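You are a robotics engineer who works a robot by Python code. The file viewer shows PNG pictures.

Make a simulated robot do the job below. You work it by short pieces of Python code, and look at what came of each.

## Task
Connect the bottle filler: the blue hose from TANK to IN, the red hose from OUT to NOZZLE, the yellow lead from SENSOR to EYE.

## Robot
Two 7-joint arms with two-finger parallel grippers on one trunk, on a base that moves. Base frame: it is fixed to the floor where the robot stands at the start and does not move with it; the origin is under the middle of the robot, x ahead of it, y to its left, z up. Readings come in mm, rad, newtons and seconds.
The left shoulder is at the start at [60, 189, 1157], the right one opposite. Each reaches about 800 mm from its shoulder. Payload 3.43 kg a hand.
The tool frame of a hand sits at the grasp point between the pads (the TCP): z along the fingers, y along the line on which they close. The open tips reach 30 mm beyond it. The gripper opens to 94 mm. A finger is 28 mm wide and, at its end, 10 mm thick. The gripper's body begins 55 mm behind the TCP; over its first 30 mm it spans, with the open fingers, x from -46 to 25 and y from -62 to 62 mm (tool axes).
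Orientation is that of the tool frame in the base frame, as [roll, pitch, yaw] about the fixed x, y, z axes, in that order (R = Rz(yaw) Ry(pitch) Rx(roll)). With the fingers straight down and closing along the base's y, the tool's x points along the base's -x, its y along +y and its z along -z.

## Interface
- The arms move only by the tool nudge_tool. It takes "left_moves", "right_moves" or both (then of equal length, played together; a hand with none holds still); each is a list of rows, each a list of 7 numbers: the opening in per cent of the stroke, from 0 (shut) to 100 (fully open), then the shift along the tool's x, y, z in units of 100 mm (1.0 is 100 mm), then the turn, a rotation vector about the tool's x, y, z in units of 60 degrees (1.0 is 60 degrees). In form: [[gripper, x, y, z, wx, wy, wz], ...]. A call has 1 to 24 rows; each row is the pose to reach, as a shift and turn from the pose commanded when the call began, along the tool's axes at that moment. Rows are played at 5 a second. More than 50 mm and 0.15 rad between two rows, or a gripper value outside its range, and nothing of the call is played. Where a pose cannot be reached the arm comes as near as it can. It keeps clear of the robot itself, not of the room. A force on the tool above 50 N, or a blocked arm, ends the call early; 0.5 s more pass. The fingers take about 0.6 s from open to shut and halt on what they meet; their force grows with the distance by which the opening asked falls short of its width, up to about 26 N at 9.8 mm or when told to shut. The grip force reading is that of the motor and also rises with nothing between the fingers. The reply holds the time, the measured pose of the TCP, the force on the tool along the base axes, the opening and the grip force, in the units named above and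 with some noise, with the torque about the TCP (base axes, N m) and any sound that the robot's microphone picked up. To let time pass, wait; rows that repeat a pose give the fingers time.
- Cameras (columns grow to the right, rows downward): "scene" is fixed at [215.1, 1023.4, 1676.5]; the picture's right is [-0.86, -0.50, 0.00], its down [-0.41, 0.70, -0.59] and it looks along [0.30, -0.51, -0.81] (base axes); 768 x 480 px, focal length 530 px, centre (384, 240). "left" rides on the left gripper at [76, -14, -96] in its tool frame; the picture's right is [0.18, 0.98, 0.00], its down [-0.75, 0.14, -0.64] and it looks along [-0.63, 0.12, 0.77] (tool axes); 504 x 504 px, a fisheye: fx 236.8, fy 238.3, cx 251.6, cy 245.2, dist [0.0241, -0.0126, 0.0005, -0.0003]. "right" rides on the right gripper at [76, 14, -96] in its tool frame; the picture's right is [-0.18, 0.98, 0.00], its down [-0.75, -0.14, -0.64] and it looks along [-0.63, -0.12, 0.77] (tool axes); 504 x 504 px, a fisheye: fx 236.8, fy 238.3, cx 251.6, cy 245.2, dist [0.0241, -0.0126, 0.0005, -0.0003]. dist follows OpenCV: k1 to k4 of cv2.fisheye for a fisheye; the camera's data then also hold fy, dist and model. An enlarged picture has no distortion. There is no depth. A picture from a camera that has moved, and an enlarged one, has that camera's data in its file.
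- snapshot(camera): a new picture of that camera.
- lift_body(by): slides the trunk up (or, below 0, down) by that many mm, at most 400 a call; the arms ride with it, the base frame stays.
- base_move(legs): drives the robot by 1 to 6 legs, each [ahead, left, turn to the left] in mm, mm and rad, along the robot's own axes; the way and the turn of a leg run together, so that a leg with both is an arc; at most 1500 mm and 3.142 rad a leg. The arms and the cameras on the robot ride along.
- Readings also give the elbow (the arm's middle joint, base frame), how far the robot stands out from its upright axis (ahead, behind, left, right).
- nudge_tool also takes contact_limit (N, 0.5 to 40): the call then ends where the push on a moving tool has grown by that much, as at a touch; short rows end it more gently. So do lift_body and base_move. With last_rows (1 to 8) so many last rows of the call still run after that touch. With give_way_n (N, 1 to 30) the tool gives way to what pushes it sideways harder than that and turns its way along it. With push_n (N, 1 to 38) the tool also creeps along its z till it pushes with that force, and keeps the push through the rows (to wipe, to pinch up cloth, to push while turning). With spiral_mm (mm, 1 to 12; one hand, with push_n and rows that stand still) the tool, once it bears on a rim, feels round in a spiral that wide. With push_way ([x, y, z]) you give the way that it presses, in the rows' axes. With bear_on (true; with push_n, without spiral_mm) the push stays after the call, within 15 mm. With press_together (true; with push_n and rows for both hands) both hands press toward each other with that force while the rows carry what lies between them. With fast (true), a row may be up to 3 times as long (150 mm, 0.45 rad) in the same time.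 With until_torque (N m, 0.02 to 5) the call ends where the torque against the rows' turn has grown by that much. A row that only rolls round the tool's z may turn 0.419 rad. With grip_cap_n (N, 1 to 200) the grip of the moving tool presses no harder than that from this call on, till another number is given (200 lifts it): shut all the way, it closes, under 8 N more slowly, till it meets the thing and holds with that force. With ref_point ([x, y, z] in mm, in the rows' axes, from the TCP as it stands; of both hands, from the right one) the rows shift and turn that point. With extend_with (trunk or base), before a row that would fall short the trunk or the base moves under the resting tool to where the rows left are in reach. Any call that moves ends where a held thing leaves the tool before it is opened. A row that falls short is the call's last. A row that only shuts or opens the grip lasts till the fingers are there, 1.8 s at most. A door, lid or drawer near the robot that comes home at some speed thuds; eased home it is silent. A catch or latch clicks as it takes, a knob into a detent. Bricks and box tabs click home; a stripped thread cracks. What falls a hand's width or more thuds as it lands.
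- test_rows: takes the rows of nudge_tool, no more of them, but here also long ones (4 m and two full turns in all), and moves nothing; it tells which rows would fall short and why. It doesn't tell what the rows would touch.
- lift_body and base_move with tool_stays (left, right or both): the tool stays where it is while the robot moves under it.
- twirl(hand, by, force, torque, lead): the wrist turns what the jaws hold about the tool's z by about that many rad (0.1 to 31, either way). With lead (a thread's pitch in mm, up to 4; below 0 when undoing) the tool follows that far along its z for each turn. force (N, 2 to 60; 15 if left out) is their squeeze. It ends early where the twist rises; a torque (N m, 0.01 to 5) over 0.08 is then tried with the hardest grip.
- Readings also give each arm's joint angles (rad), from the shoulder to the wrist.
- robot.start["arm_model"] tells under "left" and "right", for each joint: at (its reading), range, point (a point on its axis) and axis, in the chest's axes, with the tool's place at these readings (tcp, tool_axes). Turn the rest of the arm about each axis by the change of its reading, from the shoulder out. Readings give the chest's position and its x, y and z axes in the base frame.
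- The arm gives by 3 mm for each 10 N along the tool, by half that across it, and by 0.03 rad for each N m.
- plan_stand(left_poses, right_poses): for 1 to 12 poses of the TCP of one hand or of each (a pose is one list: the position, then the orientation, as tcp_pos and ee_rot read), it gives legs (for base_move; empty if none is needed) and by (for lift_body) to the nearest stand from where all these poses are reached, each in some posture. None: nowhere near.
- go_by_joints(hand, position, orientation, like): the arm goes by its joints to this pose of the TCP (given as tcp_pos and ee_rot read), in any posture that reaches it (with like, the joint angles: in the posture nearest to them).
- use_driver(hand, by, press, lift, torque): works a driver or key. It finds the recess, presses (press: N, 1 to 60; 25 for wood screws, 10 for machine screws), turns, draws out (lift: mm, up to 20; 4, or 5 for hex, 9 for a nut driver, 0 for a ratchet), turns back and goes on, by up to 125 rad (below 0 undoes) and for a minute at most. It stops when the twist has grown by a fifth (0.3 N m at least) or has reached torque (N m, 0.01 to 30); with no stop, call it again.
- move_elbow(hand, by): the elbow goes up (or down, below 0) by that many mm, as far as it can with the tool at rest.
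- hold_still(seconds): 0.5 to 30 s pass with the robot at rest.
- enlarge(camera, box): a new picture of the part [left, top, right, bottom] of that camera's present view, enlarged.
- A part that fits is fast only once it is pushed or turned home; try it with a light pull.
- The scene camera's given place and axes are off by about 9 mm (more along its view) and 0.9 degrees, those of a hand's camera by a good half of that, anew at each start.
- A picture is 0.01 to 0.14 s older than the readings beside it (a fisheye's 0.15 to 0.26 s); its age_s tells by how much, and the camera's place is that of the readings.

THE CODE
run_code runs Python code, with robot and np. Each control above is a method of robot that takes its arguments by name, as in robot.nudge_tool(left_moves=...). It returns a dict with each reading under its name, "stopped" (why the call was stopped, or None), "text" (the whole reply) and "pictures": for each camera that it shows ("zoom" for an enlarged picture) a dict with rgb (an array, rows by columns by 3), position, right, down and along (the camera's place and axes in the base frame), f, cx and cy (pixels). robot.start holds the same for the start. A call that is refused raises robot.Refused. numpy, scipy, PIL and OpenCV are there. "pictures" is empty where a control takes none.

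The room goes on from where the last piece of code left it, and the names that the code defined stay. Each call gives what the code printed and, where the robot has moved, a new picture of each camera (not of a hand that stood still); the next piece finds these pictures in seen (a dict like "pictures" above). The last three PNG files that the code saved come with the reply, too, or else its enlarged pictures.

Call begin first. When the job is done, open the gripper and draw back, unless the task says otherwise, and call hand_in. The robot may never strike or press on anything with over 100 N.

Request:
begin()

```text
The code runs in /workdir/runs/start0.
clock: 0.0
left_tcp_pos: [302.9, 360.8, 1114.2]
left_ee_rot: [-3.141, 0.001, -3.141]
left_force: [-0.6, 0.4, -0.1]
left_wrist_torque: [-0.01, -0.04, 0.0]
left_opening: 94.0
left_finger_force: 0.2
left_joint angles: [0.614, -0.017, 0.237, 2.035, 0.0, 0.888, -0.614]
left_elbow: [113.1, 226.5, 1464.1]
right_tcp_pos: [351.2, -7.7, 1120.8]
right_ee_rot: [-3.14, 0.0, -3.141]
right_force: [-0.6, -0.2, -0.2]
right_wrist_torque: [0.02, 0.04, -0.01]
right_opening: 94.1
right_finger_force: 0.1
right_joint angles: [-0.557, 0.169, 0.096, 1.937, 0.0, 0.939, 0.557]
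right_elbow: [146.2, -135.1, 1458.4]
trunk travel left (down, up): [-729.0, 261.0]
robot x, y, heading: [1.1, 0.8, 0.001]
stands out: [403.0, 230.0, 423.0, 278.0]
chest position: [0.2, -0.3, 1155.8]
chest axes: [[1.0, 0.0, -0.0008], [0.0, 1.0, -0.0008], [0.0008, 0.0008, 1.0]]
at 0 s; pictures: scene, right, left
```

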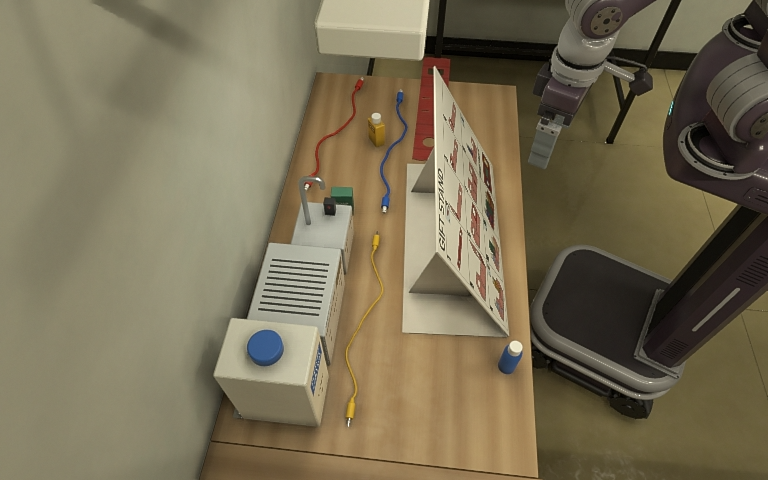

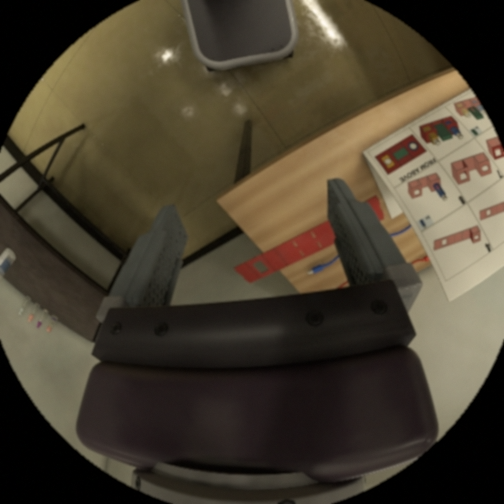

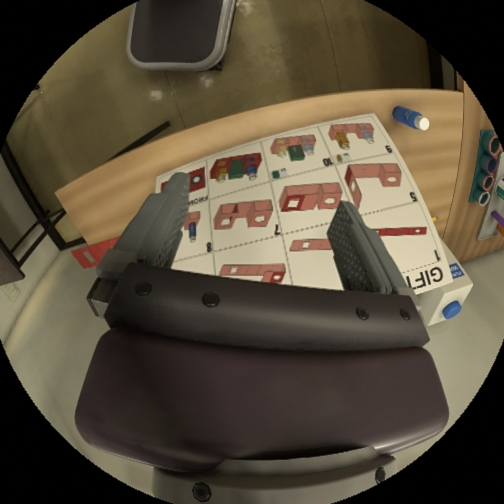

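```python
import numpy as np, cv2
from PIL import Image
print(robot.start.keys())
print(robot.start['arm_model'])
for k,v in robot.start['pictures'].items():
    print(k,{a:b for a,b in v.items() if a!='rgb'})
r=robot.enlarge(camera='scene', box=[200,160,420,440]); Image.fromarray(r['pictures']['zoom']['rgb']).save('a.png')
print({a:b for a,b in r['pictures']['zoom'].items() if a!='rgb'}, r['pictures']['zoom']['rgb'].shape)
r=robot.enlarge(camera='scene', box=[280,50,480,240]); Image.fromarray(r['pictures']['zoom']['rgb']).save('b.png')
r=robot.enlarge(camera='scene', box=[270,170,390,290]); Image.fromarray(r['pictures']['zoom']['rgb']).save('c.png')
```

```text
dict_keys(['stopped', 'text', 'clock', 'left_tcp_pos', 'left_ee_rot', 'left_force', 'left_wrist_torque', 'left_opening', 'left_finger_force', 'left_joint angles', 'left_elbow', 'right_tcp_pos', 'right_ee_rot', 'right_force', 'right_wrist_torque', 'right_opening', 'right_finger_force', 'right_joint angles', 'right_elbow', 'trunk travel left (down, up)', 'robot x, y, heading', 'stands out', 'chest position', 'chest axes', 'pictures', 'arm_model'])
{'left': {'at': [0.61418, -0.01798, 0.23702, 2.0347, -0.00017, 0.88767, -0.61401], 'range': [[-2.25147, 2.25147], [-0.31416, 2.70526], [-0.45379, 1.65806], [0.03491, 2.56563], [-2.86234, 2.86234], [-2.00713, 0.95993], [-3.00197, 3.00197]], 'point': [[59.2, 188.0, -99.4], [59.1, 187.9, 0.6], [56.7, 186.1, 159.3], [112.4, 225.3, 306.8], [185.2, 276.7, 279.2], [301.9, 359.0, 163.3], [301.9, 359.0, 93.3]], 'axis': [[-0.0008, -0.0008, 1.0], [-0.5762, 0.8173, 0.0002], [-0.5762, 0.8173, 0.0002], [-0.5762, 0.8173, 0.0002], [-0.6344, -0.4475, 0.6303], [-0.5761, 0.8173, 0.0004], [-0.0007, -0.001, 1.0]], 'slides': [False, False, False, False, False, False, False], 'tcp': [302.0, 359.2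, -41.7], 'tool_axes': [[-1.0, 0.0, -0.0007], [0.0, 1.0, 0.001], [0.0007, 0.001, -1.0]]}, 'right': {'at': [-0.55693, 0.16877, 0.09564, 1.93801, 0.0, 0.93916, 0.55676], 'range': [[-2.25147, 2.25147], [-0.31416, 2.70526], [-0.45379, 1.65806], [0.03491, 2.56563], [-2.86234, 2.86234], [-2.00713, 0.95993], [-3.00197, 3.00197]], 'point': [[59.2, -189.7, -99.7], [59.1, -189.8, 0.3], [81.6, -175.8, 156.8], [145.2, -136.3, 301.1], [221.9, -88.6, 278.1], [348.0, -10.0, 169.6], [348.0, -10.0, 99.6]], 'axis': [[0.0008, 0.0008, -1.0], [-0.5285, 0.8489, 0.0003], [-0.5285, 0.8489, 0.0003], [-0.5285, 0.8489, 0.0003], [0.6856, 0.427, -0.5896], [-0.5286, 0.8489, 0.0002], [0.0009, 0.0008, -1.0]], 'slides': [False, False, False, False, False, False, False], 'tcp': [348.2, -9.8, -35.4], 'tool_axes': [[-1.0, -0.0001, -0.0009], [-0.0001, 1.0, 0.0008], [0.0009, 0.0008, -1.0]]}}
scene {'position': array([ 215.1, 1023.4, 1676.5]), 'right': array([-0.8639, -0.5036,  0.    ]), 'down': array([-0.4058,  0.6961, -0.5923]), 'along': array([ 0.2983, -0.5117, -0.8057]), 'f': 529.9, 'cx': 384.0, 'cy': 240.0, 'age_s': 0.063}
right {'position': array([ 273.6,    6.5, 1215.7]), 'right': array([ 0.1844,  0.9828, -0.0024]), 'down': array([ 0.7538, -0.1398,  0.642 ]), 'along': array([ 0.6306, -0.1202, -0.7667]), 'f': 236.8, 'cx': 251.6, 'cy': 245.2, 'fy': 238.3, 'dist': array([ 0.0241, -0.0126,  0.0005, -0.0003]), 'model': 'fisheye', 'age_s': 0.184}
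left {'position': array([ 227.8,  347.7, 1209.5]), 'right': array([-1.828e-01,  9.831e-01, -8.000e-04]), 'down': array([0.7545, 0.1408, 0.641 ]), 'along': array([ 0.6303,  0.1167, -0.7675]), 'f': 236.8, 'cx': 251.6, 'cy': 245.2, 'fy': 238.3, 'dist': array([ 0.0241, -0.0126,  0.0005, -0.0003]), 'model': 'fisheye', 'age_s': 0.163}
{'position': array([ 215.1, 1023.4, 1676.5]), 'right': array([-0.8639, -0.5036,  0.    ]), 'down': array([-0.4058,  0.6961, -0.5923]), 'along': array([ 0.2983, -0.5117, -0.8057]), 'f': 908.3, 'cx': 510.9, 'cy': 137.1, 'age_s': 0.063} (480, 768, 3)
at 0 s; pictures: a.png, b.png, c.png
```

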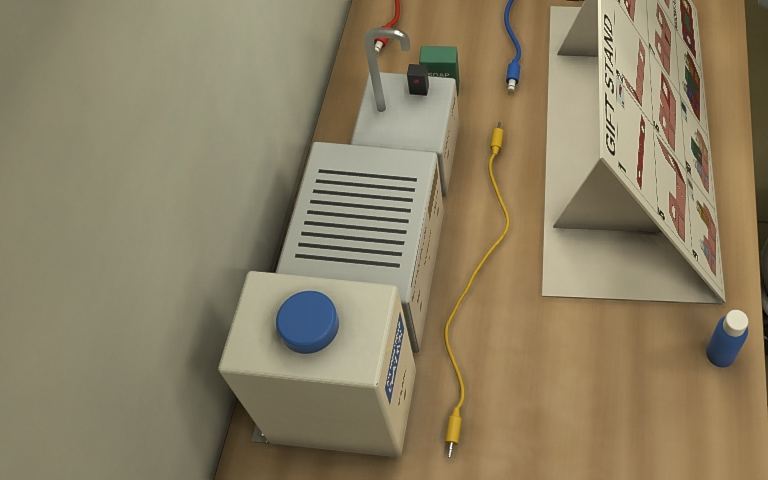

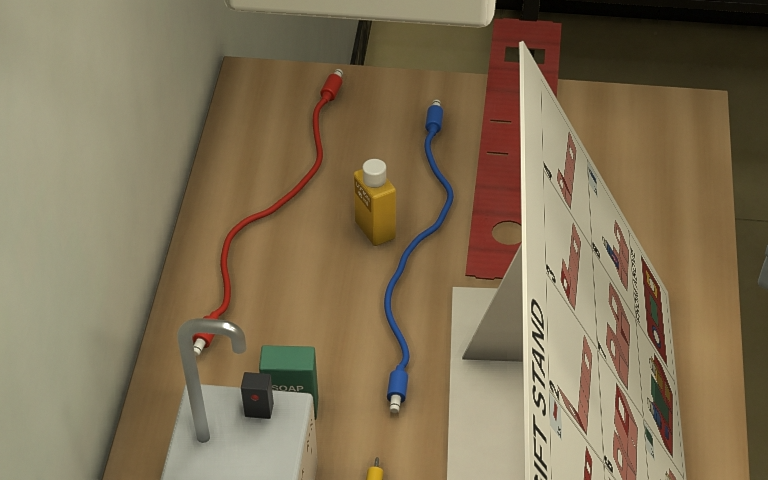

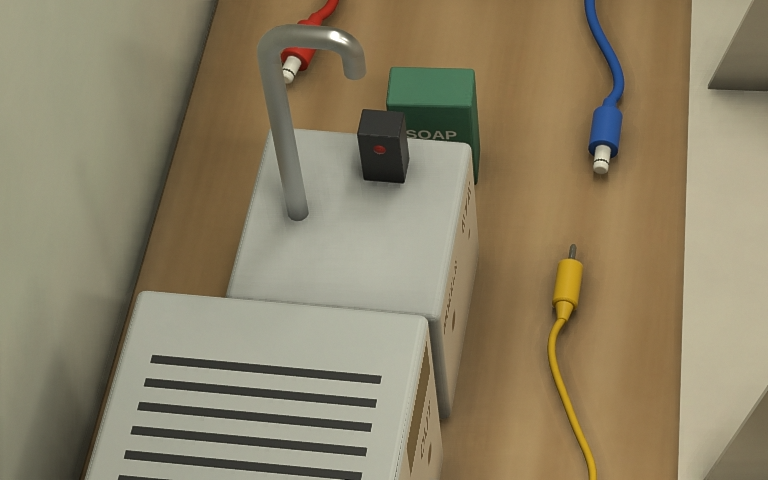

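```python
from scipy.spatial.transform import Rotation as Rot
np.set_printoptions(precision=3, suppress=True, linewidth=160)
def ray(p,u,v):
    fx=p['f']; fy=p.get('fy',fx)
    x=(u-p['cx'])/fx; y=(v-p['cy'])/fy
    if p.get('model')=='fisheye':
        td=np.hypot(x,y); k=p['dist']; t=td
        for i in range(30):
            f=t*(1+k[0]*t**2+k[1]*t**4+k[2]*t**6+k[3]*t**8)-td
            df=1+3*k[0]*t**2+5*k[1]*t**4+7*k[2]*t**6+9*k[3]*t**8
            t-=f/df
        d=np.array([np.sin(t)*x/td,np.sin(t)*y/td,np.cos(t)]) if td>1e-9 else np.array([0,0,1.])
    else:
        d=np.array([x,y,1.]); d/=np.linalg.norm(d)
    D=d[0]*np.array(p['right'])+d[1]*np.array(p['down'])+d[2]*np.array(p['along'])
    return np.array(p['position'],float),D/np.linalg.norm(D)
def proj(p,X):
    d=np.array(X,float)-p['position']
    x,y,z=d@p['right'],d@p['down'],d@p['along']
    fx=p['f']; fy=p.get('fy',fx)
    if p.get('model')=='fisheye':
        r=np.hypot(x,y); t=np.arctan2(r,z); k=p['dist']
        td=t*(1+k[0]*t**2+k[1]*t**4+k[2]*t**6+k[3]*t**8)
        return np.array([p['cx']+fx*td*x/r,p['cy']+fy*td*y/r])
    return np.array([p['cx']+fx*x/z,p['cy']+fy*y/z])
def tri(obs):
    A=np.zeros((3,3)); b=np.zeros(3); R=[]
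    for p,u,v in obs:
        o,d=ray(p,u,v); M=np.eye(3)-np.outer(d,d); A+=M; b+=M@o; R.append((o,M))
    X=np.linalg.solve(A,b)
    return X,[round(float(np.linalg.norm(M@(X-o))),1) for o,M in R]
def onz(p,u,v,z):
    o,d=ray(p,u,v); return o+d*(z-o[2])/d[2]
S0=robot.start['pictures']['scene'];L0=robot.start['pictures']['left'];R0=robot.start['pictures']['right']
print('corner',tri([(S0,516,86),(R0,217,201),(L0,55,191)]))
print('bluecap',tri([(S0,515,347),(L0,424,123)]))
print('tankcap',tri([(S0,265,345),(L0,452,310)]))
print('signtop far',tri([(S0,435,67),(R0,449,300)]))
print('signtop near',tri([(S0,437,251),(L0,452,282)]))
print('sign bot near',tri([(S0,508,335),(L0,374,114)]))
```

```text
corner (array([486.405, -99.869, 808.799]), [15.9, 3.9, 18.5])
bluecap (array([212.677, 604.511, 895.031]), [4.8, 4.8])
tankcap (array([ 501.846,  839.392, 1011.477]), [9.5, 9.5])
signtop far (array([ 555.241,  247.758, 1069.096]), [4.5, 4.5])
signtop near (array([ 360.167,  620.962, 1071.466]), [5.5, 5.5])
sign bot near (array([232.948, 553.261, 827.232]), [3.9, 3.9])
at 0 s; pictures: none, as the robot has not moved
```

```python
Z=815
pts={'tab_fr':(516,86),'tab_br':(318,72),'tab_fl':(538,478),'tab_bl':(212,441),'sign_base_fl':(508,335),'sign_base_bl':(403,331),'sign_base_br':(407,164),
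'tank_fl':(320,426),'tank_bl':(240,418),'pump_fl':(330,366),'noz_fl':(346,274),'noz_fr':(353,236),
'y1':(350,410),'y1tip':(349,427),'y2':(376,242),'b1':(386,203),'b2':(400,97),'r1':(359,85),'r2':(311,178),'ybottle':(379,143),'bbottle':(507,368),'redstrip_l':(423,160),'redstrip_r':(436,58)}
for k,(u,v) in pts.items(): print(k,onz(S0,u,v,Z))
print(onz(L0,55,191,Z),onz(R0,217,201,Z),onz(L0,463,92,Z),onz(L0,374,114,Z))
```

```text
tab_fr [ 488.458 -118.055  815.   ]
tab_br [960.378  89.748 815.   ]
tab_fl [106.558 745.745 815.   ]
tab_bl [570.267 953.005 815.   ]
sign_base_fl [237.198 546.541 815.   ]
sign_base_bl [402.735 633.942 815.   ]
sign_base_br [596.4   266.314 815.   ]
tank_fl [436.254 847.855 815.   ]
tank_bl [555.315 902.476 815.   ]
pump_fl [478.905 755.03  815.   ]
noz_fl [556.364 583.388 815.   ]
noz_fr [593.474 499.236 815.   ]
y1 [408.511 801.849 815.   ]
y1tip [395.22  825.764 815.   ]
y2 [545.451 488.684 815.   ]
b1 [579.579 389.731 815.   ]
b2 [724.275  70.001 815.   ]
r1 [838.643  81.385 815.   ]
r2 [758.852 410.652 815.   ]
ybottle [685.505 239.621 815.   ]
bbottle [214.872 605.306 815.   ]
redstrip_l [571.091 236.979 815.   ]
redstrip_r [ 719.898 -121.23   815.   ]
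[476.002 -66.679 815.   ] [ 481.688 -101.832  815.   ] [ 96.437 741.773 815.   ] [229.051 559.724 815.   ]
at 0 s; pictures: none, as the robot has not moved
```

```python
r=robot.lift_body(by=200); print(r['text'])
r=robot.enlarge(camera='scene', box=[280,0,480,125]); Image.fromarray(r['pictures']['zoom']['rgb']).save('a.png')
```

```text
clock: 3.0
left_tcp_pos: [305.2, 361.1, 1312.6]
left_ee_rot: [-3.14, 0.0, -3.141]
left_force: [1.1, -1.1, 0.0]
left_wrist_torque: [0.02, 0.01, 0.01]
left_opening: 94.0
left_finger_force: 0.0
left_joint angles: [0.614, -0.014, 0.23, 2.035, 0.0, 0.892, -0.614]
left_elbow: [112.1, 222.2, 1663.2]
right_tcp_pos: [350.7, -7.3, 1320.9]
right_ee_rot: [-3.138, -0.001, -3.141]
right_force: [0.3, -1.2, 0.0]
right_wrist_torque: [0.02, 0.03, 0.01]
right_opening: 94.1
right_finger_force: 0.1
right_joint angles: [-0.557, 0.168, 0.093, 1.936, 0.0, 0.946, 0.557]
right_elbow: [145.4, -135.1, 1655.4]
trunk travel left (down, up): [-929.0, 61.0]
robot x, y, heading: [1.1, 0.8, 0.001]
stands out: [403.0, 230.0, 424.0, 278.0]
chest position: [0.9, 0.4, 1355.6]
chest axes: [[1.0, 0.0, -0.0009], [0.0, 1.0, -0.0009], [0.0009, 0.0009, 1.0]]
at 3 s; pictures: scene, right, left, a.png
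```

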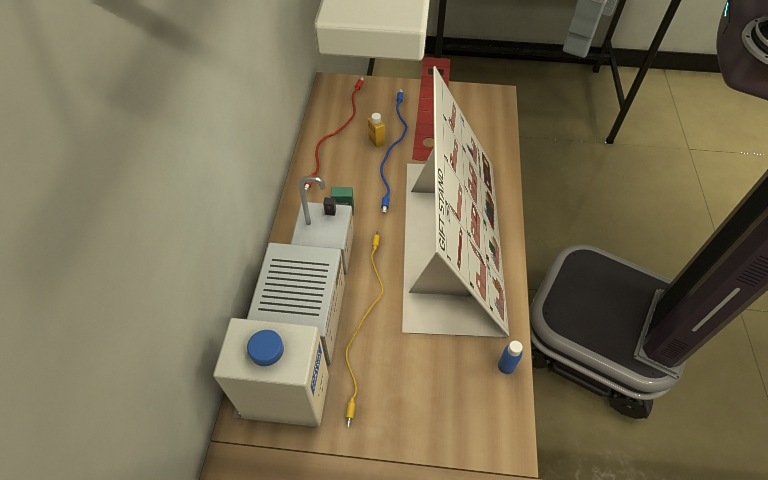

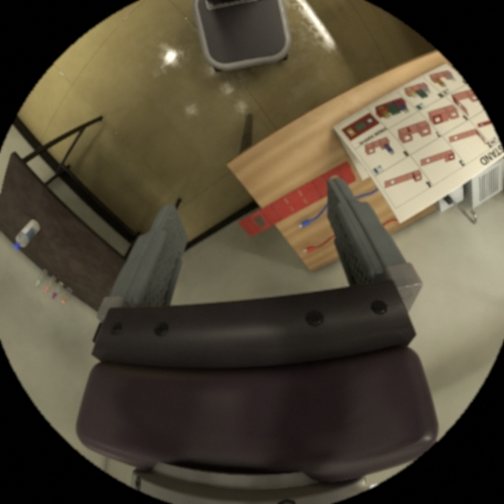

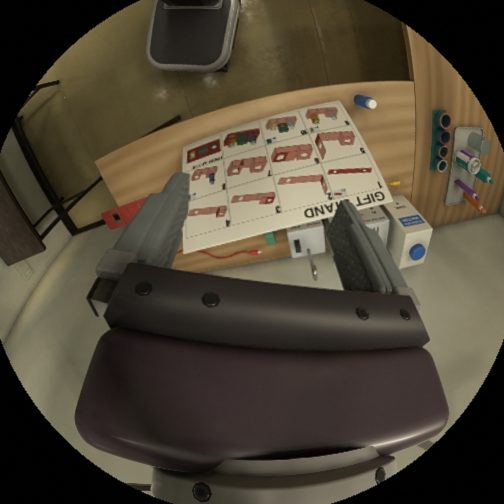

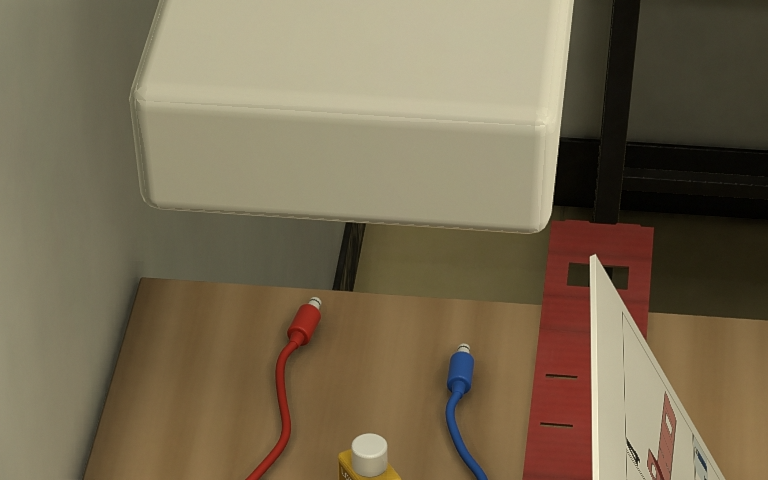

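```python
L1=seen['left'];R1=seen['right']
ST={'r':r}
def upd(r): ST['r']=r; return r
def pose(h,r=None):
    r=r or ST['r']
    return np.array(r[h+'_tcp_pos'],float), Rot.from_euler('xyz',r[h+'_ee_rot']).as_matrix()
GR={'left':100,'right':100}
def brief(r,h):
    p,R=pose(h,r)
    print(h,'t',r['clock'],'stop',r['stopped'],'pos',p,'rpy',np.array(r[h+'_ee_rot']),'F',r[h+'_force'],'open',r[h+'_opening'],'ff',r[h+'_finger_force'],'q',r[h+'_joint angles'])
def mkrows(h,P,R,step=35,astep=0.11,g=None,n=None):
    p0,R0_=pose(h)
    d=R0_.T@(np.array(P)-p0); w=Rot.from_matrix(R0_.T@R).as_rotvec()
    n=n or int(max(1,np.ceil(np.linalg.norm(d)/step),np.ceil(np.linalg.norm(w)/astep)))
    g=GR[h] if g is None else g
    return [[g]+list(d*(i/n)/100)+list(w*(i/n)/np.radians(60)) for i in range(1,n+1)]
def goto(h,P,R=None,step=35,astep=0.11,g=None,verbose=True,**kw):
    if R is None: R=pose(h)[1]
    if g is not None: GR[h]=g
    for it in range(6):
        rows=mkrows(h,P,R,step,astep)
        last=len(rows)<=24
        r=upd(robot.nudge_tool(**{h+'_moves':[[float(x) for x in rr] for rr in rows[:24]]},**kw))
        if last or r['stopped']: break
    if verbose: brief(r,h)
    return r
def test(h,P,R=None):
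    if R is None: R=pose(h)[1]
    rows=mkrows(h,P,R,n=8)
    t=robot.test_rows(**{h+'_moves':[[float(x) for x in rr] for rr in rows]})
    print(t['text'])
RD=np.diag([-1.,1,-1])
def ori(yaw,pitch=0,roll=0):
    # yaw: heading (deg) of tool -x when fingers down; pitch: fingers tipped toward that heading (deg); roll: about heading
    return Rot.from_euler('z',yaw,degrees=True).as_matrix()@Rot.from_euler('x',roll,degrees=True).as_matrix()@Rot.from_euler('y',-pitch,degrees=True).as_matrix()@RD
print(ori(0,90))
test('right',[400,-10,1400],ori(30,75))
```

```text
[[-0.  0.  1.]
 [ 0.  1.  0.]
 [-1.  0. -0.]]
Traceback (most recent call last):
  File "code5", line 38, in <module>
    test('right',[400,-10,1400],ori(30,75))
    ~~~~^^^^^^^^^^^^^^^^^^^^^^^^^^^^^^^^^^^
  File "code5", line 30, in test
    rows=mkrows(h,P,R,n=8)
  File "code5", line 13, in mkrows
    p0,R0_=pose(h)
           ~~~~^^^
  File "code5", line 7, in pose
    return np.array(r[h+'_tcp_pos'],float), Rot.from_euler('xyz',r[h+'_ee_rot']).as_matrix()
                    ~^^^^^^^^^^^^^^
KeyError: 'right_tcp_pos'
at 3 s; pictures: none, as the robot has not moved
```

```python
r=upd(robot.hold_still(seconds=0.5)); print(r['text'])
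test('right',[400,-10,1400],ori(30,75))
```

```text
clock: 3.5
left_tcp_pos: [305.2, 361.1, 1313.0]
left_ee_rot: [-3.14, 0.0, -3.141]
left_force: [0.2, -0.2, 0.2]
left_mean force: [0.11, 0.05, 0.16]
left_wrist_torque: [-0.03, -0.01, 0.01]
left_opening: 94.0
left_finger_force: 0.1
left_joint angles: [0.614, -0.014, 0.23, 2.035, 0.0, 0.892, -0.614]
left_elbow: [112.1, 222.2, 1663.2]
right_tcp_pos: [350.6, -7.3, 1321.3]
right_ee_rot: [-3.138, -0.001, -3.141]
right_force: [0.8, 0.9, 0.4]
right_mean force: [0.16, 0.27, -0.02]
right_wrist_torque: [0.0, 0.01, 0.02]
right_opening: 94.1
right_finger_force: 0.1
right_joint angles: [-0.557, 0.168, 0.093, 1.936, 0.0, 0.946, 0.557]
right_elbow: [145.4, -135.1, 1655.4]
trunk travel left (down, up): [-929.0, 61.0]
robot x, y, heading: [1.1, 0.8, 0.001]
stands out: [403.0, 230.0, 424.0, 278.0]
chest position: [0.8, 0.4, 1355.6]
chest axes: [[1.0, 0.0, -0.0008], [0.0, 1.0, -0.0009], [0.0008, 0.0009, 1.0]]
right hand would fall short: row 7, 8 (row 7: joint 2, 5, 7 at its end (1 is at the shoulder); short by 10.0 mm and 0.14 rad; another posture of the arm reaches the last pose; with extend_with the robot looks for a place from which the rows are in reach)
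at 3 s; pictures: scene
```

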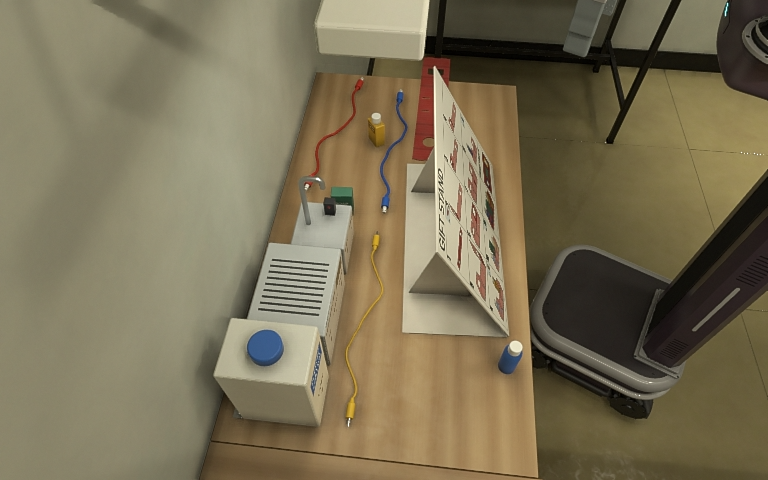

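```python
AM=robot.start['arm_model']
def fk_chest(h,q):
    m=AM[h]; T=np.eye(4); pts=[]; axs=[]
    for i in range(7):
        a=np.array(m['axis'][i]); a=a/np.linalg.norm(a); p=np.array(m['point'][i])
        pts.append(T[:3,:3]@p+T[:3,3]); axs.append(T[:3,:3]@a)
        Ri=Rot.from_rotvec(a*(q[i]-m['at'][i])).as_matrix()
        Ti=np.eye(4); Ti[:3,:3]=Ri; Ti[:3,3]=p-Ri@p
        T=T@Ti
    P=T[:3,:3]@np.array(m['tcp'])+T[:3,3]
    R=T[:3,:3]@np.array(m['tool_axes']).T
    return P,R,np.array(pts),np.array(axs)
def chest(r=None):
    r=r or ST['r']
    return np.array(r['chest position'],float),np.array(r['chest axes'],float).T
def fk(h,q,ch=None):
    c,C=ch or chest()
    P,R,pts,axs=fk_chest(h,q)
    return c+C@P,C@R,c+pts@C.T,axs@C.T
for h in ['left','right']:
    P,R,pts,axs=fk(h,r[h+'_joint angles']); print(P,r[h+'_tcp_pos']);print(R); print(pts)
test('right',[420,36,1370],ori(32,45))
test('right',[450,55,1420],ori(32,70))
```

```text
[ 303.018  359.641 1314.188] [305.2, 361.1, 1313.0]
[[-1.     0.    -0.001]
 [ 0.     1.    -0.001]
 [ 0.001 -0.001 -1.   ]]
[[  59.92   188.311 1255.983]
 [  59.9    188.301 1355.984]
 [  58.143  187.008 1514.697]
 [ 113.602  226.072 1662.324]
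 [ 186.451  277.478 1634.864]
 [ 303.332  359.835 1519.188]
 [ 303.191  359.701 1449.188]]
[ 348.795   -9.514 1321.502] [350.6, -7.3, 1321.3]
[[-1.     0.    -0.001]
 [ 0.     1.    -0.001]
 [ 0.001 -0.001 -1.   ]]
[[  59.92  -189.39  1256.023]
 [  59.9   -189.4   1356.024]
 [  82.422 -175.321 1512.513]
 [ 145.717 -135.947 1656.982]
 [ 222.5    -88.197 1634.367]
 [ 349.006   -9.375 1526.502]
 [ 348.866   -9.491 1456.502]]
every row is in reach
right hand would fall short: row 8 (row 8: joint 2, 5 at its end (1 is at the shoulder); short by 14.0 mm and 0.14 rad; another posture of the arm reaches the last pose; with extend_with the robot looks for a place from which the rows are in reach)
at 3 s; pictures: scene
```

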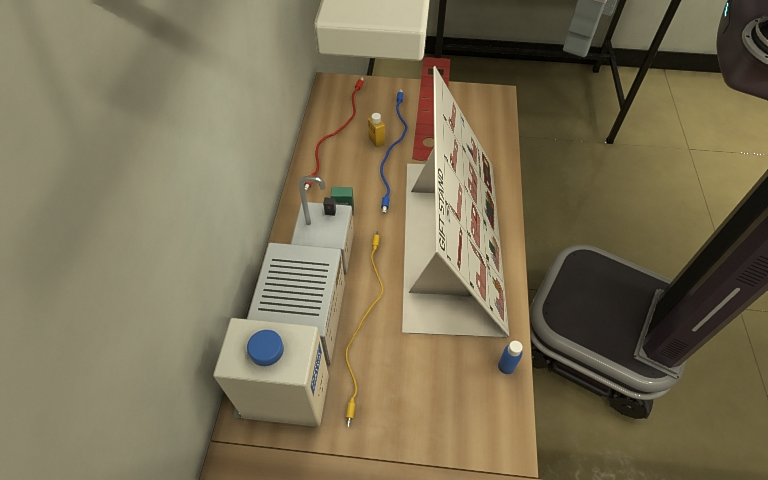

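```python
test('right',[490,80,1410],ori(32,60))
r=goto('right',[490,80,1410],ori(32,60))
```

```text
every row is in reach
right t 6.8 stop None pos [ 488.1   76.7 1410.8] rpy [ 3.13   1.048 -2.598] F [0.5, -0.1, -0.1] open 94.1 ff 0.1 q [-0.553, -0.286, 0.89, 1.492, -0.867, -0.005, 0.873]
at 7 s; pictures: scene, right
```

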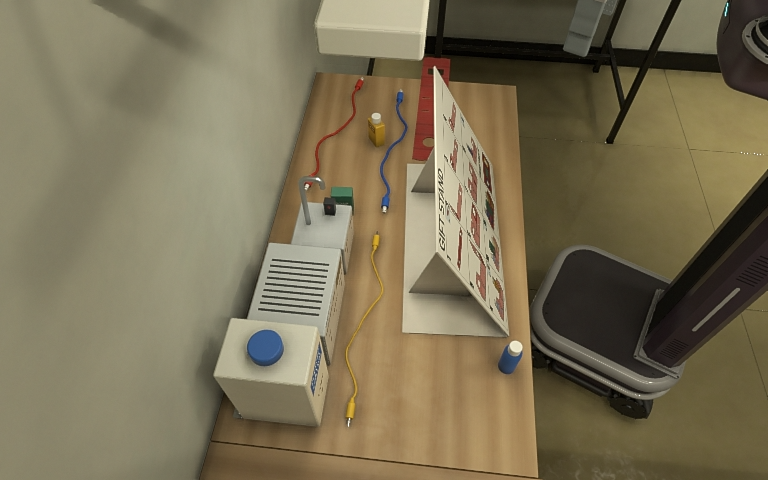

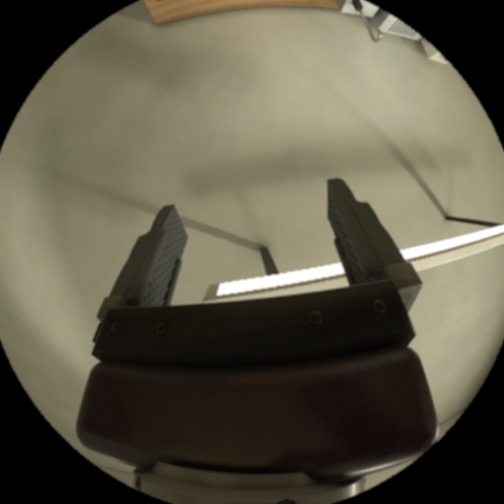

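```python
R2=seen['right']
def up(p,name,s=2):
    im=Image.fromarray(p['rgb']); im=im.resize((im.width*s,im.height*s),Image.LANCZOS); im.save(name)
up(R2,'a.png')
r=goto('right',[450,160,1290],ori(55,55))
R3=robot.snapshot(camera='right')['pictures']['right']
up(R3,'b.png')
```

```text
right t 8.4 stop None pos [ 451.2  160.5 1287.9] rpy [-3.132  0.957 -2.174] F [-0.3, -0.2, 0.0] open 94.1 ff 0.1 q [-0.625, -0.03, 1.007, 1.384, -1.072, -0.309, 0.848]
at 8 s; pictures: scene, right, a.png, b.png
```

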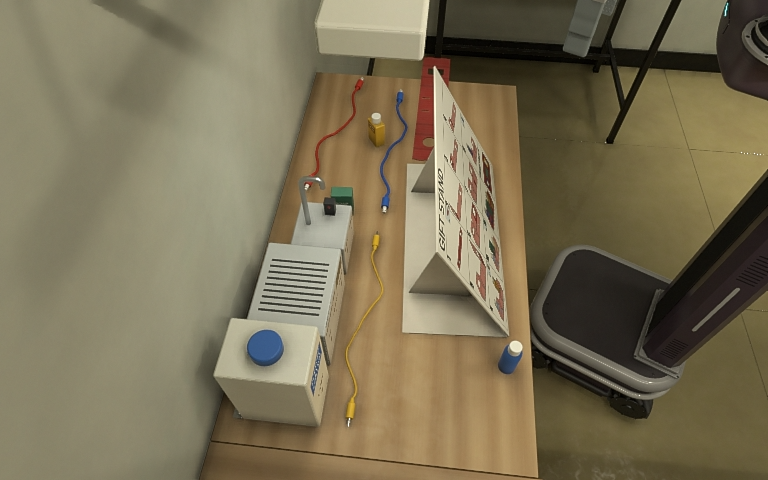

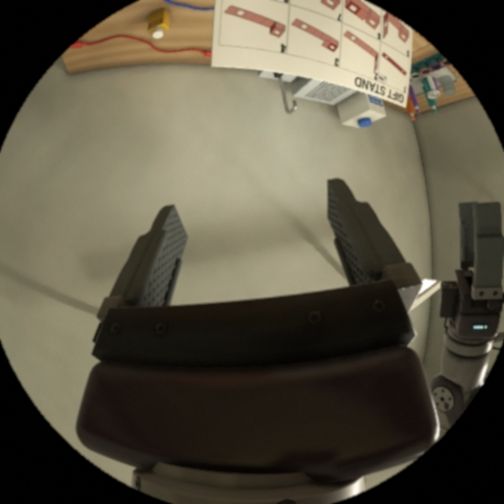

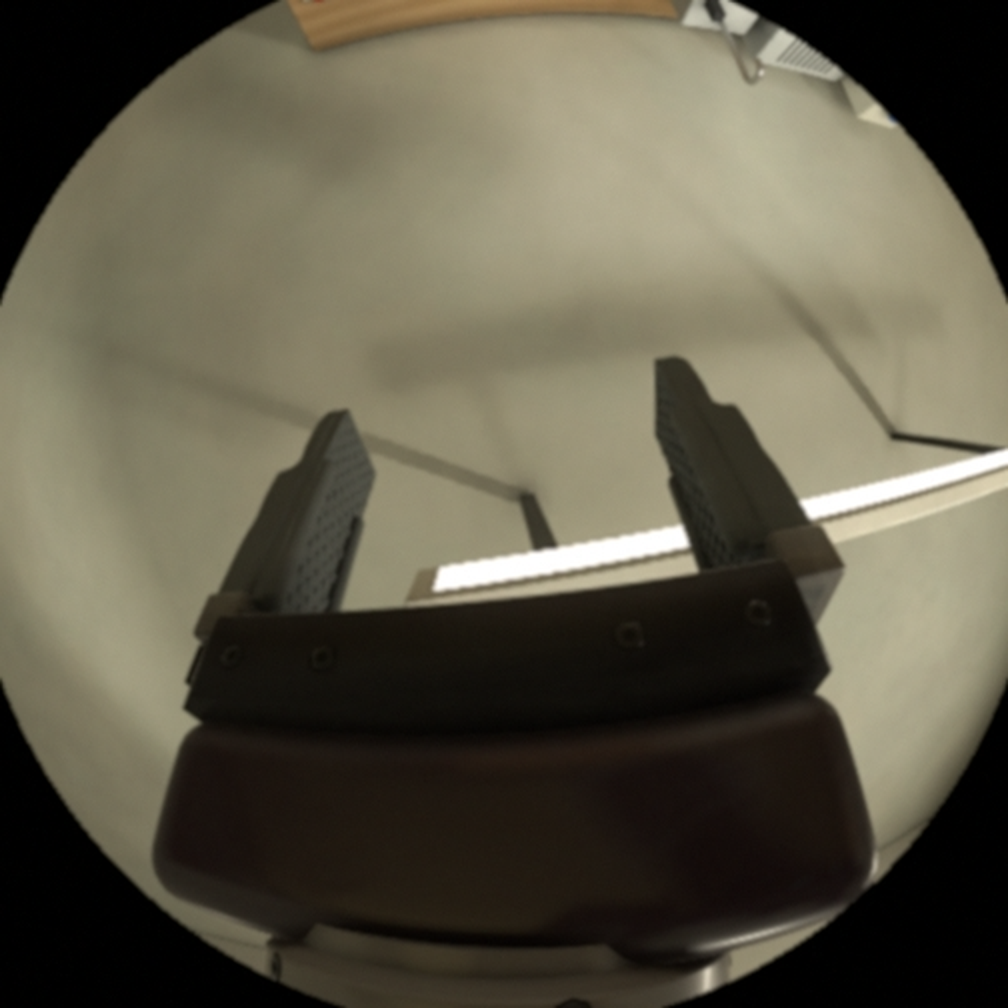

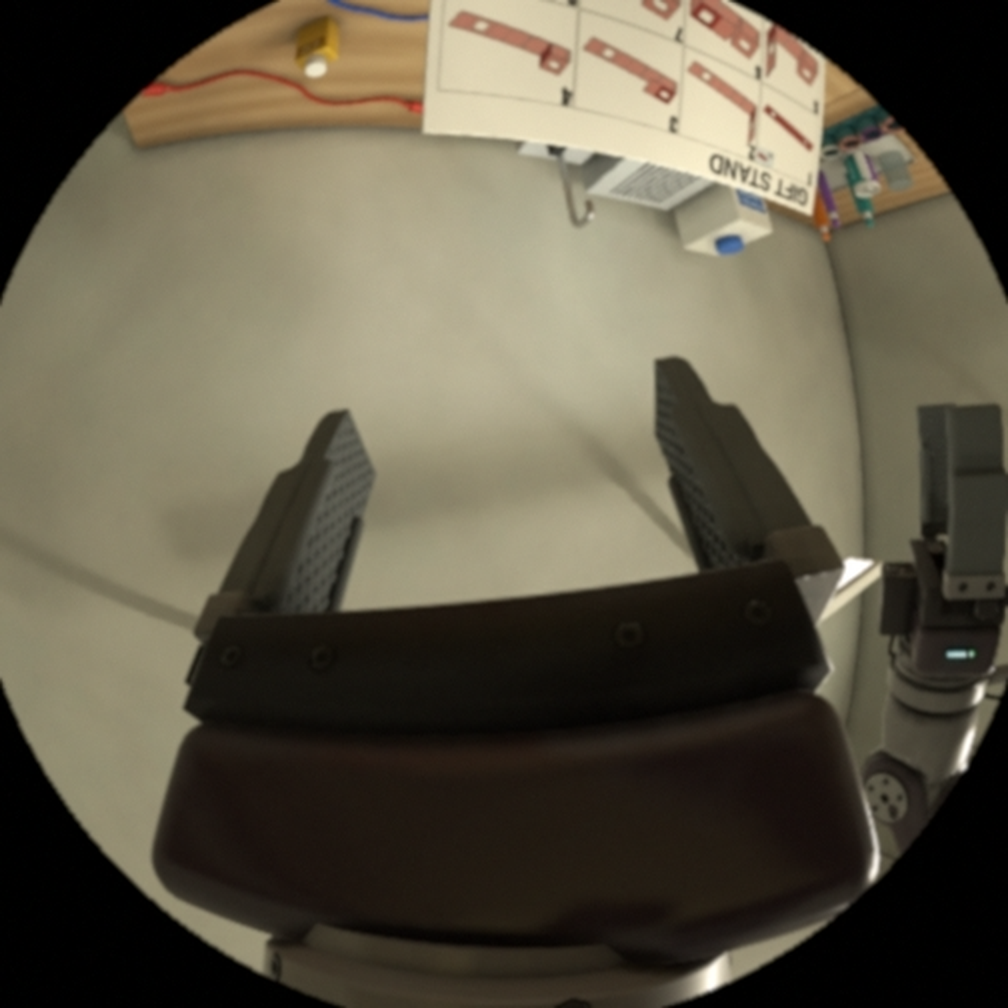

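```python
YAW=24.0
O=np.array([486.,-105.,0])
def Rz(d): return Rot.from_euler('z',d,degrees=True).as_matrix()
def T2B(x): return O+Rz(YAW)@np.array(x,float)
def B2T(x): return Rz(YAW).T@(np.array(x,float)-O)
X,e=tri([(S0,424,60),(R3,441,282)]); print('lamp fl',B2T(X),e)
X,e=tri([(S0,318,72),(R2,157,25),(R3,68,74),(R1,310,270)]); print('tab br',B2T(X),e)
X,e=tri([(S0,516,86),(R0,217,201),(R1,227,165)]); print('tab fr',B2T(X),e)
X,e=tri([(L0,55,191),(L1,95,160)]); print('tab fr L',B2T(X),e)
X,e=tri([(R0,217,201),(R1,227,165)]); print('tab fr R',B2T(X),e)
X,e=tri([(L0,463,92),(L1,414,82)]); print('tab fl L',B2T(X),e)
X,e=tri([(R3,212,66),(R1,401,222),(L1,183,251),(S0,435,67)]); print('sign tr',B2T(X),e)
X,e=tri([(R3,406,107),(L0,452,282),(L1,388,204),(S0,437,251)]); print('sign tl',B2T(X),e)
def onu(p,u,v,U):
    o,d=ray(p,u,v); o=B2T(o); d=Rz(YAW).T@d
    return o+d*(U-o[0])/d[0]
print('brackets',onu(R2,263,247,515),onu(R2,446,218,515))
for U in (200,230,260,290,320): print(U,onu(R2,204,300,U),onu(R2,209,286,U),onu(R2,480,238,U))
```

```text
lamp fl [ 216.919  888.749 1500.853] [0.2, 0.2]
tab br [499.123   8.513 816.847] [15.5, 2.4, 2.2, 11.5]
tab fr [ -3.173   8.242 826.975] [4.8, 3.8, 1.3]
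tab fr L [ 10.557  12.862 793.354] [0.9, 0.9]
tab fr R [ -1.419   4.927 814.108] [1.1, 1.1]
tab fl L [ -6.638 967.049 781.472] [1.4, 1.4]
sign tr [ 210.055  304.341 1069.313] [6.5, 0.7, 12.3, 9.8]
sign tl [ 180.462  713.995 1069.377] [7.2, 5.4, 5.5, 6.0]
brackets [ 515.     197.749 1494.513] [ 515.     793.254 1506.123]
200 [ 200.     104.334 1484.501] [ 200.     113.466 1469.277] [ 200.     533.192 1485.238]
230 [ 230.      97.137 1495.789] [ 230.     107.386 1478.7  ] [ 230.     578.498 1496.616]
260 [ 260.      89.939 1507.076] [ 260.     101.307 1488.124] [ 260.     623.803 1507.994]
290 [ 290.      82.742 1518.364] [ 290.      95.227 1497.548] [ 290.     669.109 1519.373]
320 [ 320.      75.544 1529.652] [ 320.      89.148 1506.972] [ 320.     714.415 1530.751]
at 8 s; pictures: none, as the robot has not moved
```

```python
test('right',[340,-190,1320],ori(0,0))
r=goto('right',[420,40,1340],ori(30,40))
r=goto('right',[340,-190,1320],ori(0,0))
print(tri([(L0,185,69),(L1,187,70)]), tri([(R0,245,66),(R1,243,66)]))
for z in (150,200,250): print(z,onz(L1,187,70,z),onz(L1,147,55,z),onz(L1,230,55,z),onz(S0,532,320,z),onz(S0,578,246,z))
r=robot.enlarge(camera='left', box=[200,0,504,260]); Image.fromarray(r['pictures']['zoom']['rgb']).save('a.png')
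```

```text
right hand would fall short: row 6, 7, 8 (row 6: joint 5 at its end (1 is at the shoulder); short by 34.0 mm and 0.14 rad; another posture of the arm reaches the last pose; with extend_with the robot looks for a place from which the rows are in reach)
right t 10.9 stop None pos [ 419.2   40.9 1341. ] rpy [ 3.132  0.702 -2.614] F [1.0, 0.2, -0.4] open 94.1 ff 0.2 q [-0.578, 0.068, 0.162, 2.152, -0.38, 0.059, 0.419]
right t 13.7 stop None pos [ 338.9 -191.  1320.3] rpy [-3.135  0.003  3.14 ] F [0.0, 0.0, 0.8] open 94.1 ff 0.1 q [0.002, 0.042, 0.03, 2.224, -0.009, 0.846, 0.007]
(array([  205.212, -1213.147, -4654.953]), [8.3, 8.3]) (array([ 336.927,   31.737, 2499.874]), [4.2, 4.2])
150 [224.966  23.231 150.   ] [ 147.844 -200.519  150.   ] [126.112 222.573 150.   ] [207.852  90.121 150.   ] [ 172.683 -269.698  150.   ]
200 [225.091  36.127 200.   ] [ 151.03  -178.741  200.   ] [130.161 227.555 200.   ] [208.09  120.691 200.   ] [ 174.072 -227.343  200.   ]
250 [225.215  49.023 250.   ] [ 154.216 -156.964  250.   ] [134.209 232.538 250.   ] [208.327 151.26  250.   ] [ 175.462 -184.988  250.   ]
at 14 s; pictures: scene, right, a.png
```

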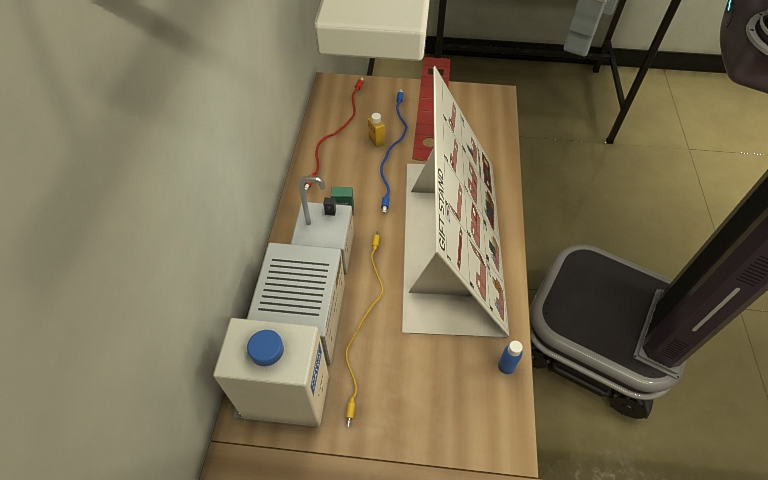

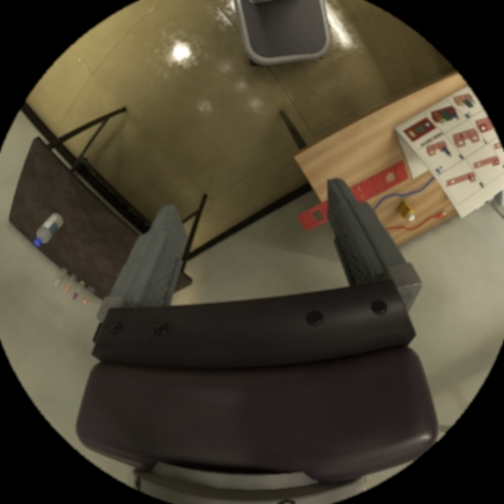

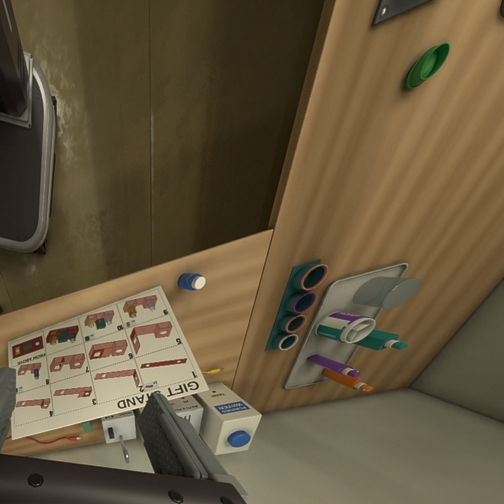

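```python
r=upd(robot.base_move(legs=[[0,0,float(np.radians(24))],[40,250,0]])); print(r['text'])
print(B2T(list(r['robot x, y, heading'][:2])+[0]))
```

```text
clock: 17.4
left_tcp_pos: [64.0, 699.8, 1313.9]
left_ee_rot: [-3.14, -0.001, -2.723]
left_force: [-0.2, 0.5, 0.0]
left_wrist_torque: [-0.05, 0.01, 0.02]
left_opening: 94.0
left_finger_force: 0.0
left_joint angles: [0.614, -0.098, 0.41, 1.943, 0.0, 0.887, -0.614]
left_elbow: [-53.2, 496.9, 1663.8]
right_tcp_pos: [322.1, 210.7, 1322.3]
right_ee_rot: [-3.135, -0.001, -2.727]
right_force: [-0.3, 1.4, -0.3]
right_wrist_torque: [-0.01, 0.02, -0.02]
right_opening: 94.1
right_finger_force: 0.1
right_joint angles: [0.003, 0.042, 0.028, 2.222, -0.009, 0.848, 0.007]
right_elbow: [114.5, 119.5, 1680.5]
trunk travel left (down, up): [-937.0, 53.0]
robot x, y, heading: [-65.1, 245.9, 0.417]
stands out: [386.0, 264.0, 424.0, 266.0]
chest position: [-65.9, 247.7, 1364.4]
chest axes: [[0.9135, 0.4069, -0.0008], [-0.4069, 0.9135, -0.0012], [0.0002, 0.0015, 1.0]]
[-360.731  544.716    0.   ]
at 17 s; pictures: scene, right, left
```

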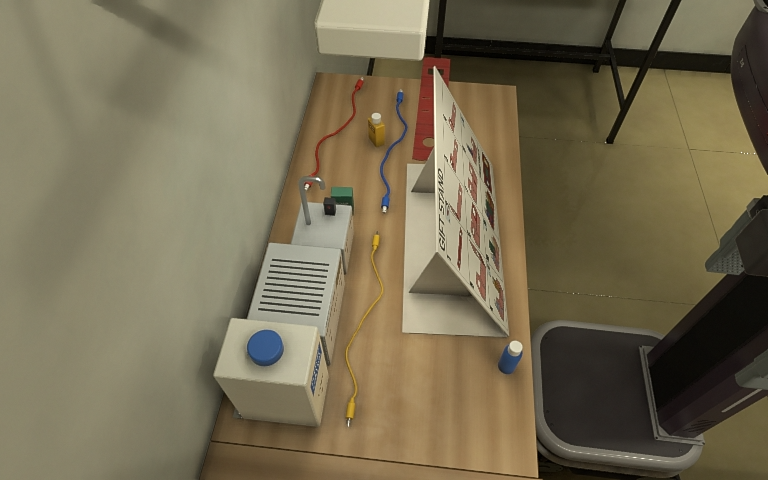

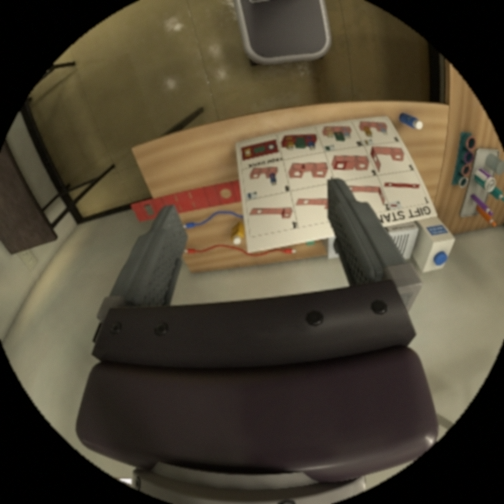

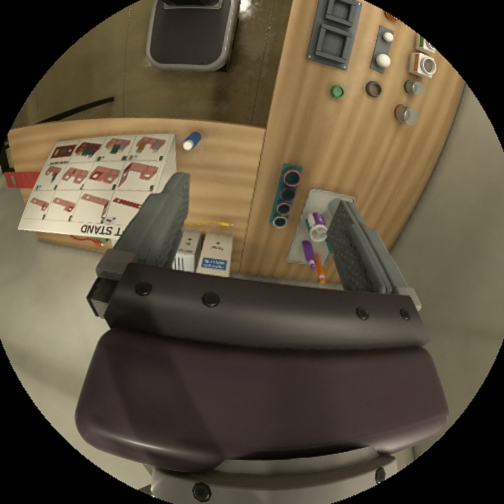

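```python
L2=seen['left'];R4=seen['right']
def oriT(yaw,pitch=0,roll=0): return ori(YAW+yaw,pitch,roll)
def briefT(h,r=None):
    r=r or ST['r']
    p,R=pose(h,r); Rt=Rz(YAW).T@R
    P,_,pts,_=fk(h,r[h+'_joint angles'],chest(r))
    print(h,'t',r['clock'],'stop',r['stopped'],'T',B2T(p).round(1),'x',Rt[:,0].round(3),'z',Rt[:,2].round(3),'F',(Rz(YAW).T@np.array(r[h+'_force'])).round(1),'open',r[h+'_opening'],'ff',r[h+'_finger_force'])
    print('   q',r[h+'_joint angles'],'elbow',B2T(pts[3]).round(0),'wrist',B2T(pts[5]).round(0),'chestz',r['chest position'][2])
def gT(h,P,R=None,**kw):
    r=goto(h,T2B(P),R,verbose=False,**kw); briefT(h,r); return r
def tT(h,P,R=None): test(h,T2B(P),R)
r=upd(robot.lift_body(by=-150))
tT('left',[170,860,1060],oriT(-15,15))
r=gT('left',[170,860,1060],oriT(-15,15))
```

```text
every row is in reach
left t 21.9 stop None T [ 168.3  860.  1059.4] x [-0.934  0.25  -0.256] z [ 0.247 -0.067 -0.967] F [-0.1 -0.1  0.2] open 94.0 ff 0.1
   q [0.323, 0.496, 0.436, 1.41, 0.255, 0.595, -0.782] elbow [ -89.  805. 1423.] wrist [ 118.  874. 1259.] chestz 1215.9
at 22 s; pictures: scene, right, left
```

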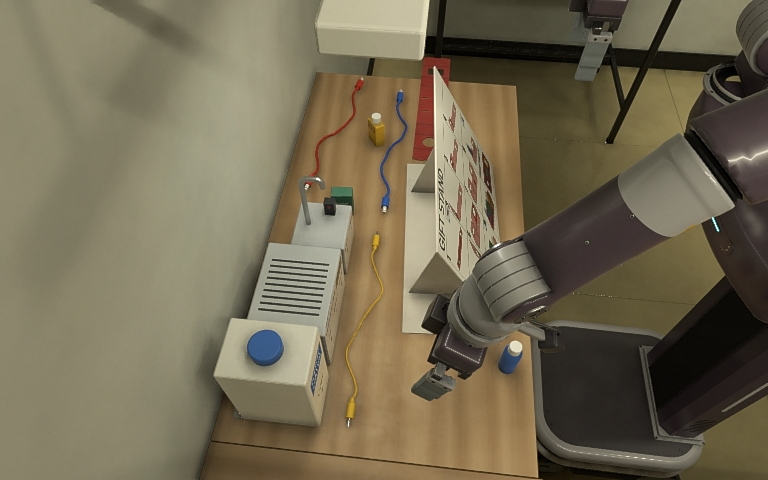

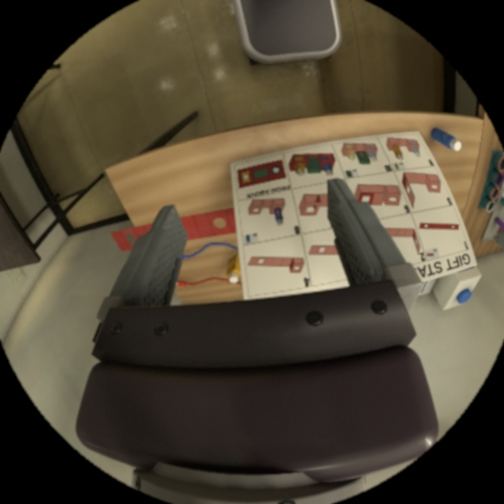

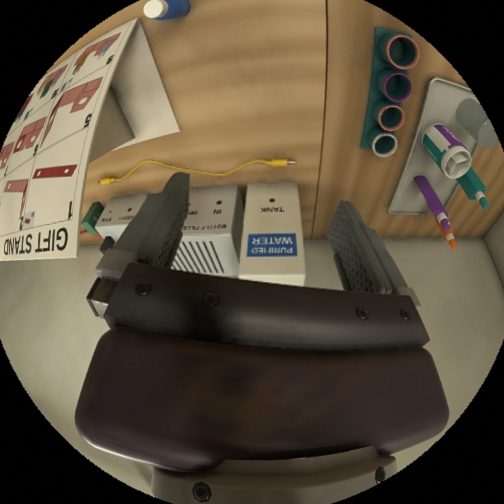

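```python
L3=seen['left']
def zoom(cam,box,name=None,rot=True):
    z=robot.enlarge(camera=cam, box=[int(b) for b in box])['pictures']['zoom']
    if name: Image.fromarray(z['rgb']).save(name)
    return z
Z3=zoom('left',[170,130,330,290],'c.png')
tT('left',[210,835,940],oriT(-30,20))
r=gT('left',[210,835,940],oriT(-30,20))
Z4=zoom('left',[120,140,340,300],'a.png')
print({a:b for a,b in Z4.items() if a!='rgb'})
```

```text
every row is in reach
left t 23.2 stop None T [212.5 836.5 941. ] x [-0.813  0.469 -0.345] z [ 0.298 -0.173 -0.939] F [0.2 0.8 0.7] open 94.0 ff 0.1
   q [0.293, 0.82, 0.504, 1.166, 0.586, 0.473, -1.321] elbow [ -33.  814. 1327.] wrist [ 150.  869. 1133.] chestz 1214.0
{'position': array([ 234.2,  742.2, 1004. ]), 'right': array([-0.068,  0.996, -0.064]), 'down': array([0.498, 0.09 , 0.863]), 'along': array([ 0.865,  0.027, -0.502]), 'f': 465.6, 'cx': 309.2, 'cy': 314.2, 'age_s': 0.168}
at 23 s; pictures: scene, left, c.png, a.png
```

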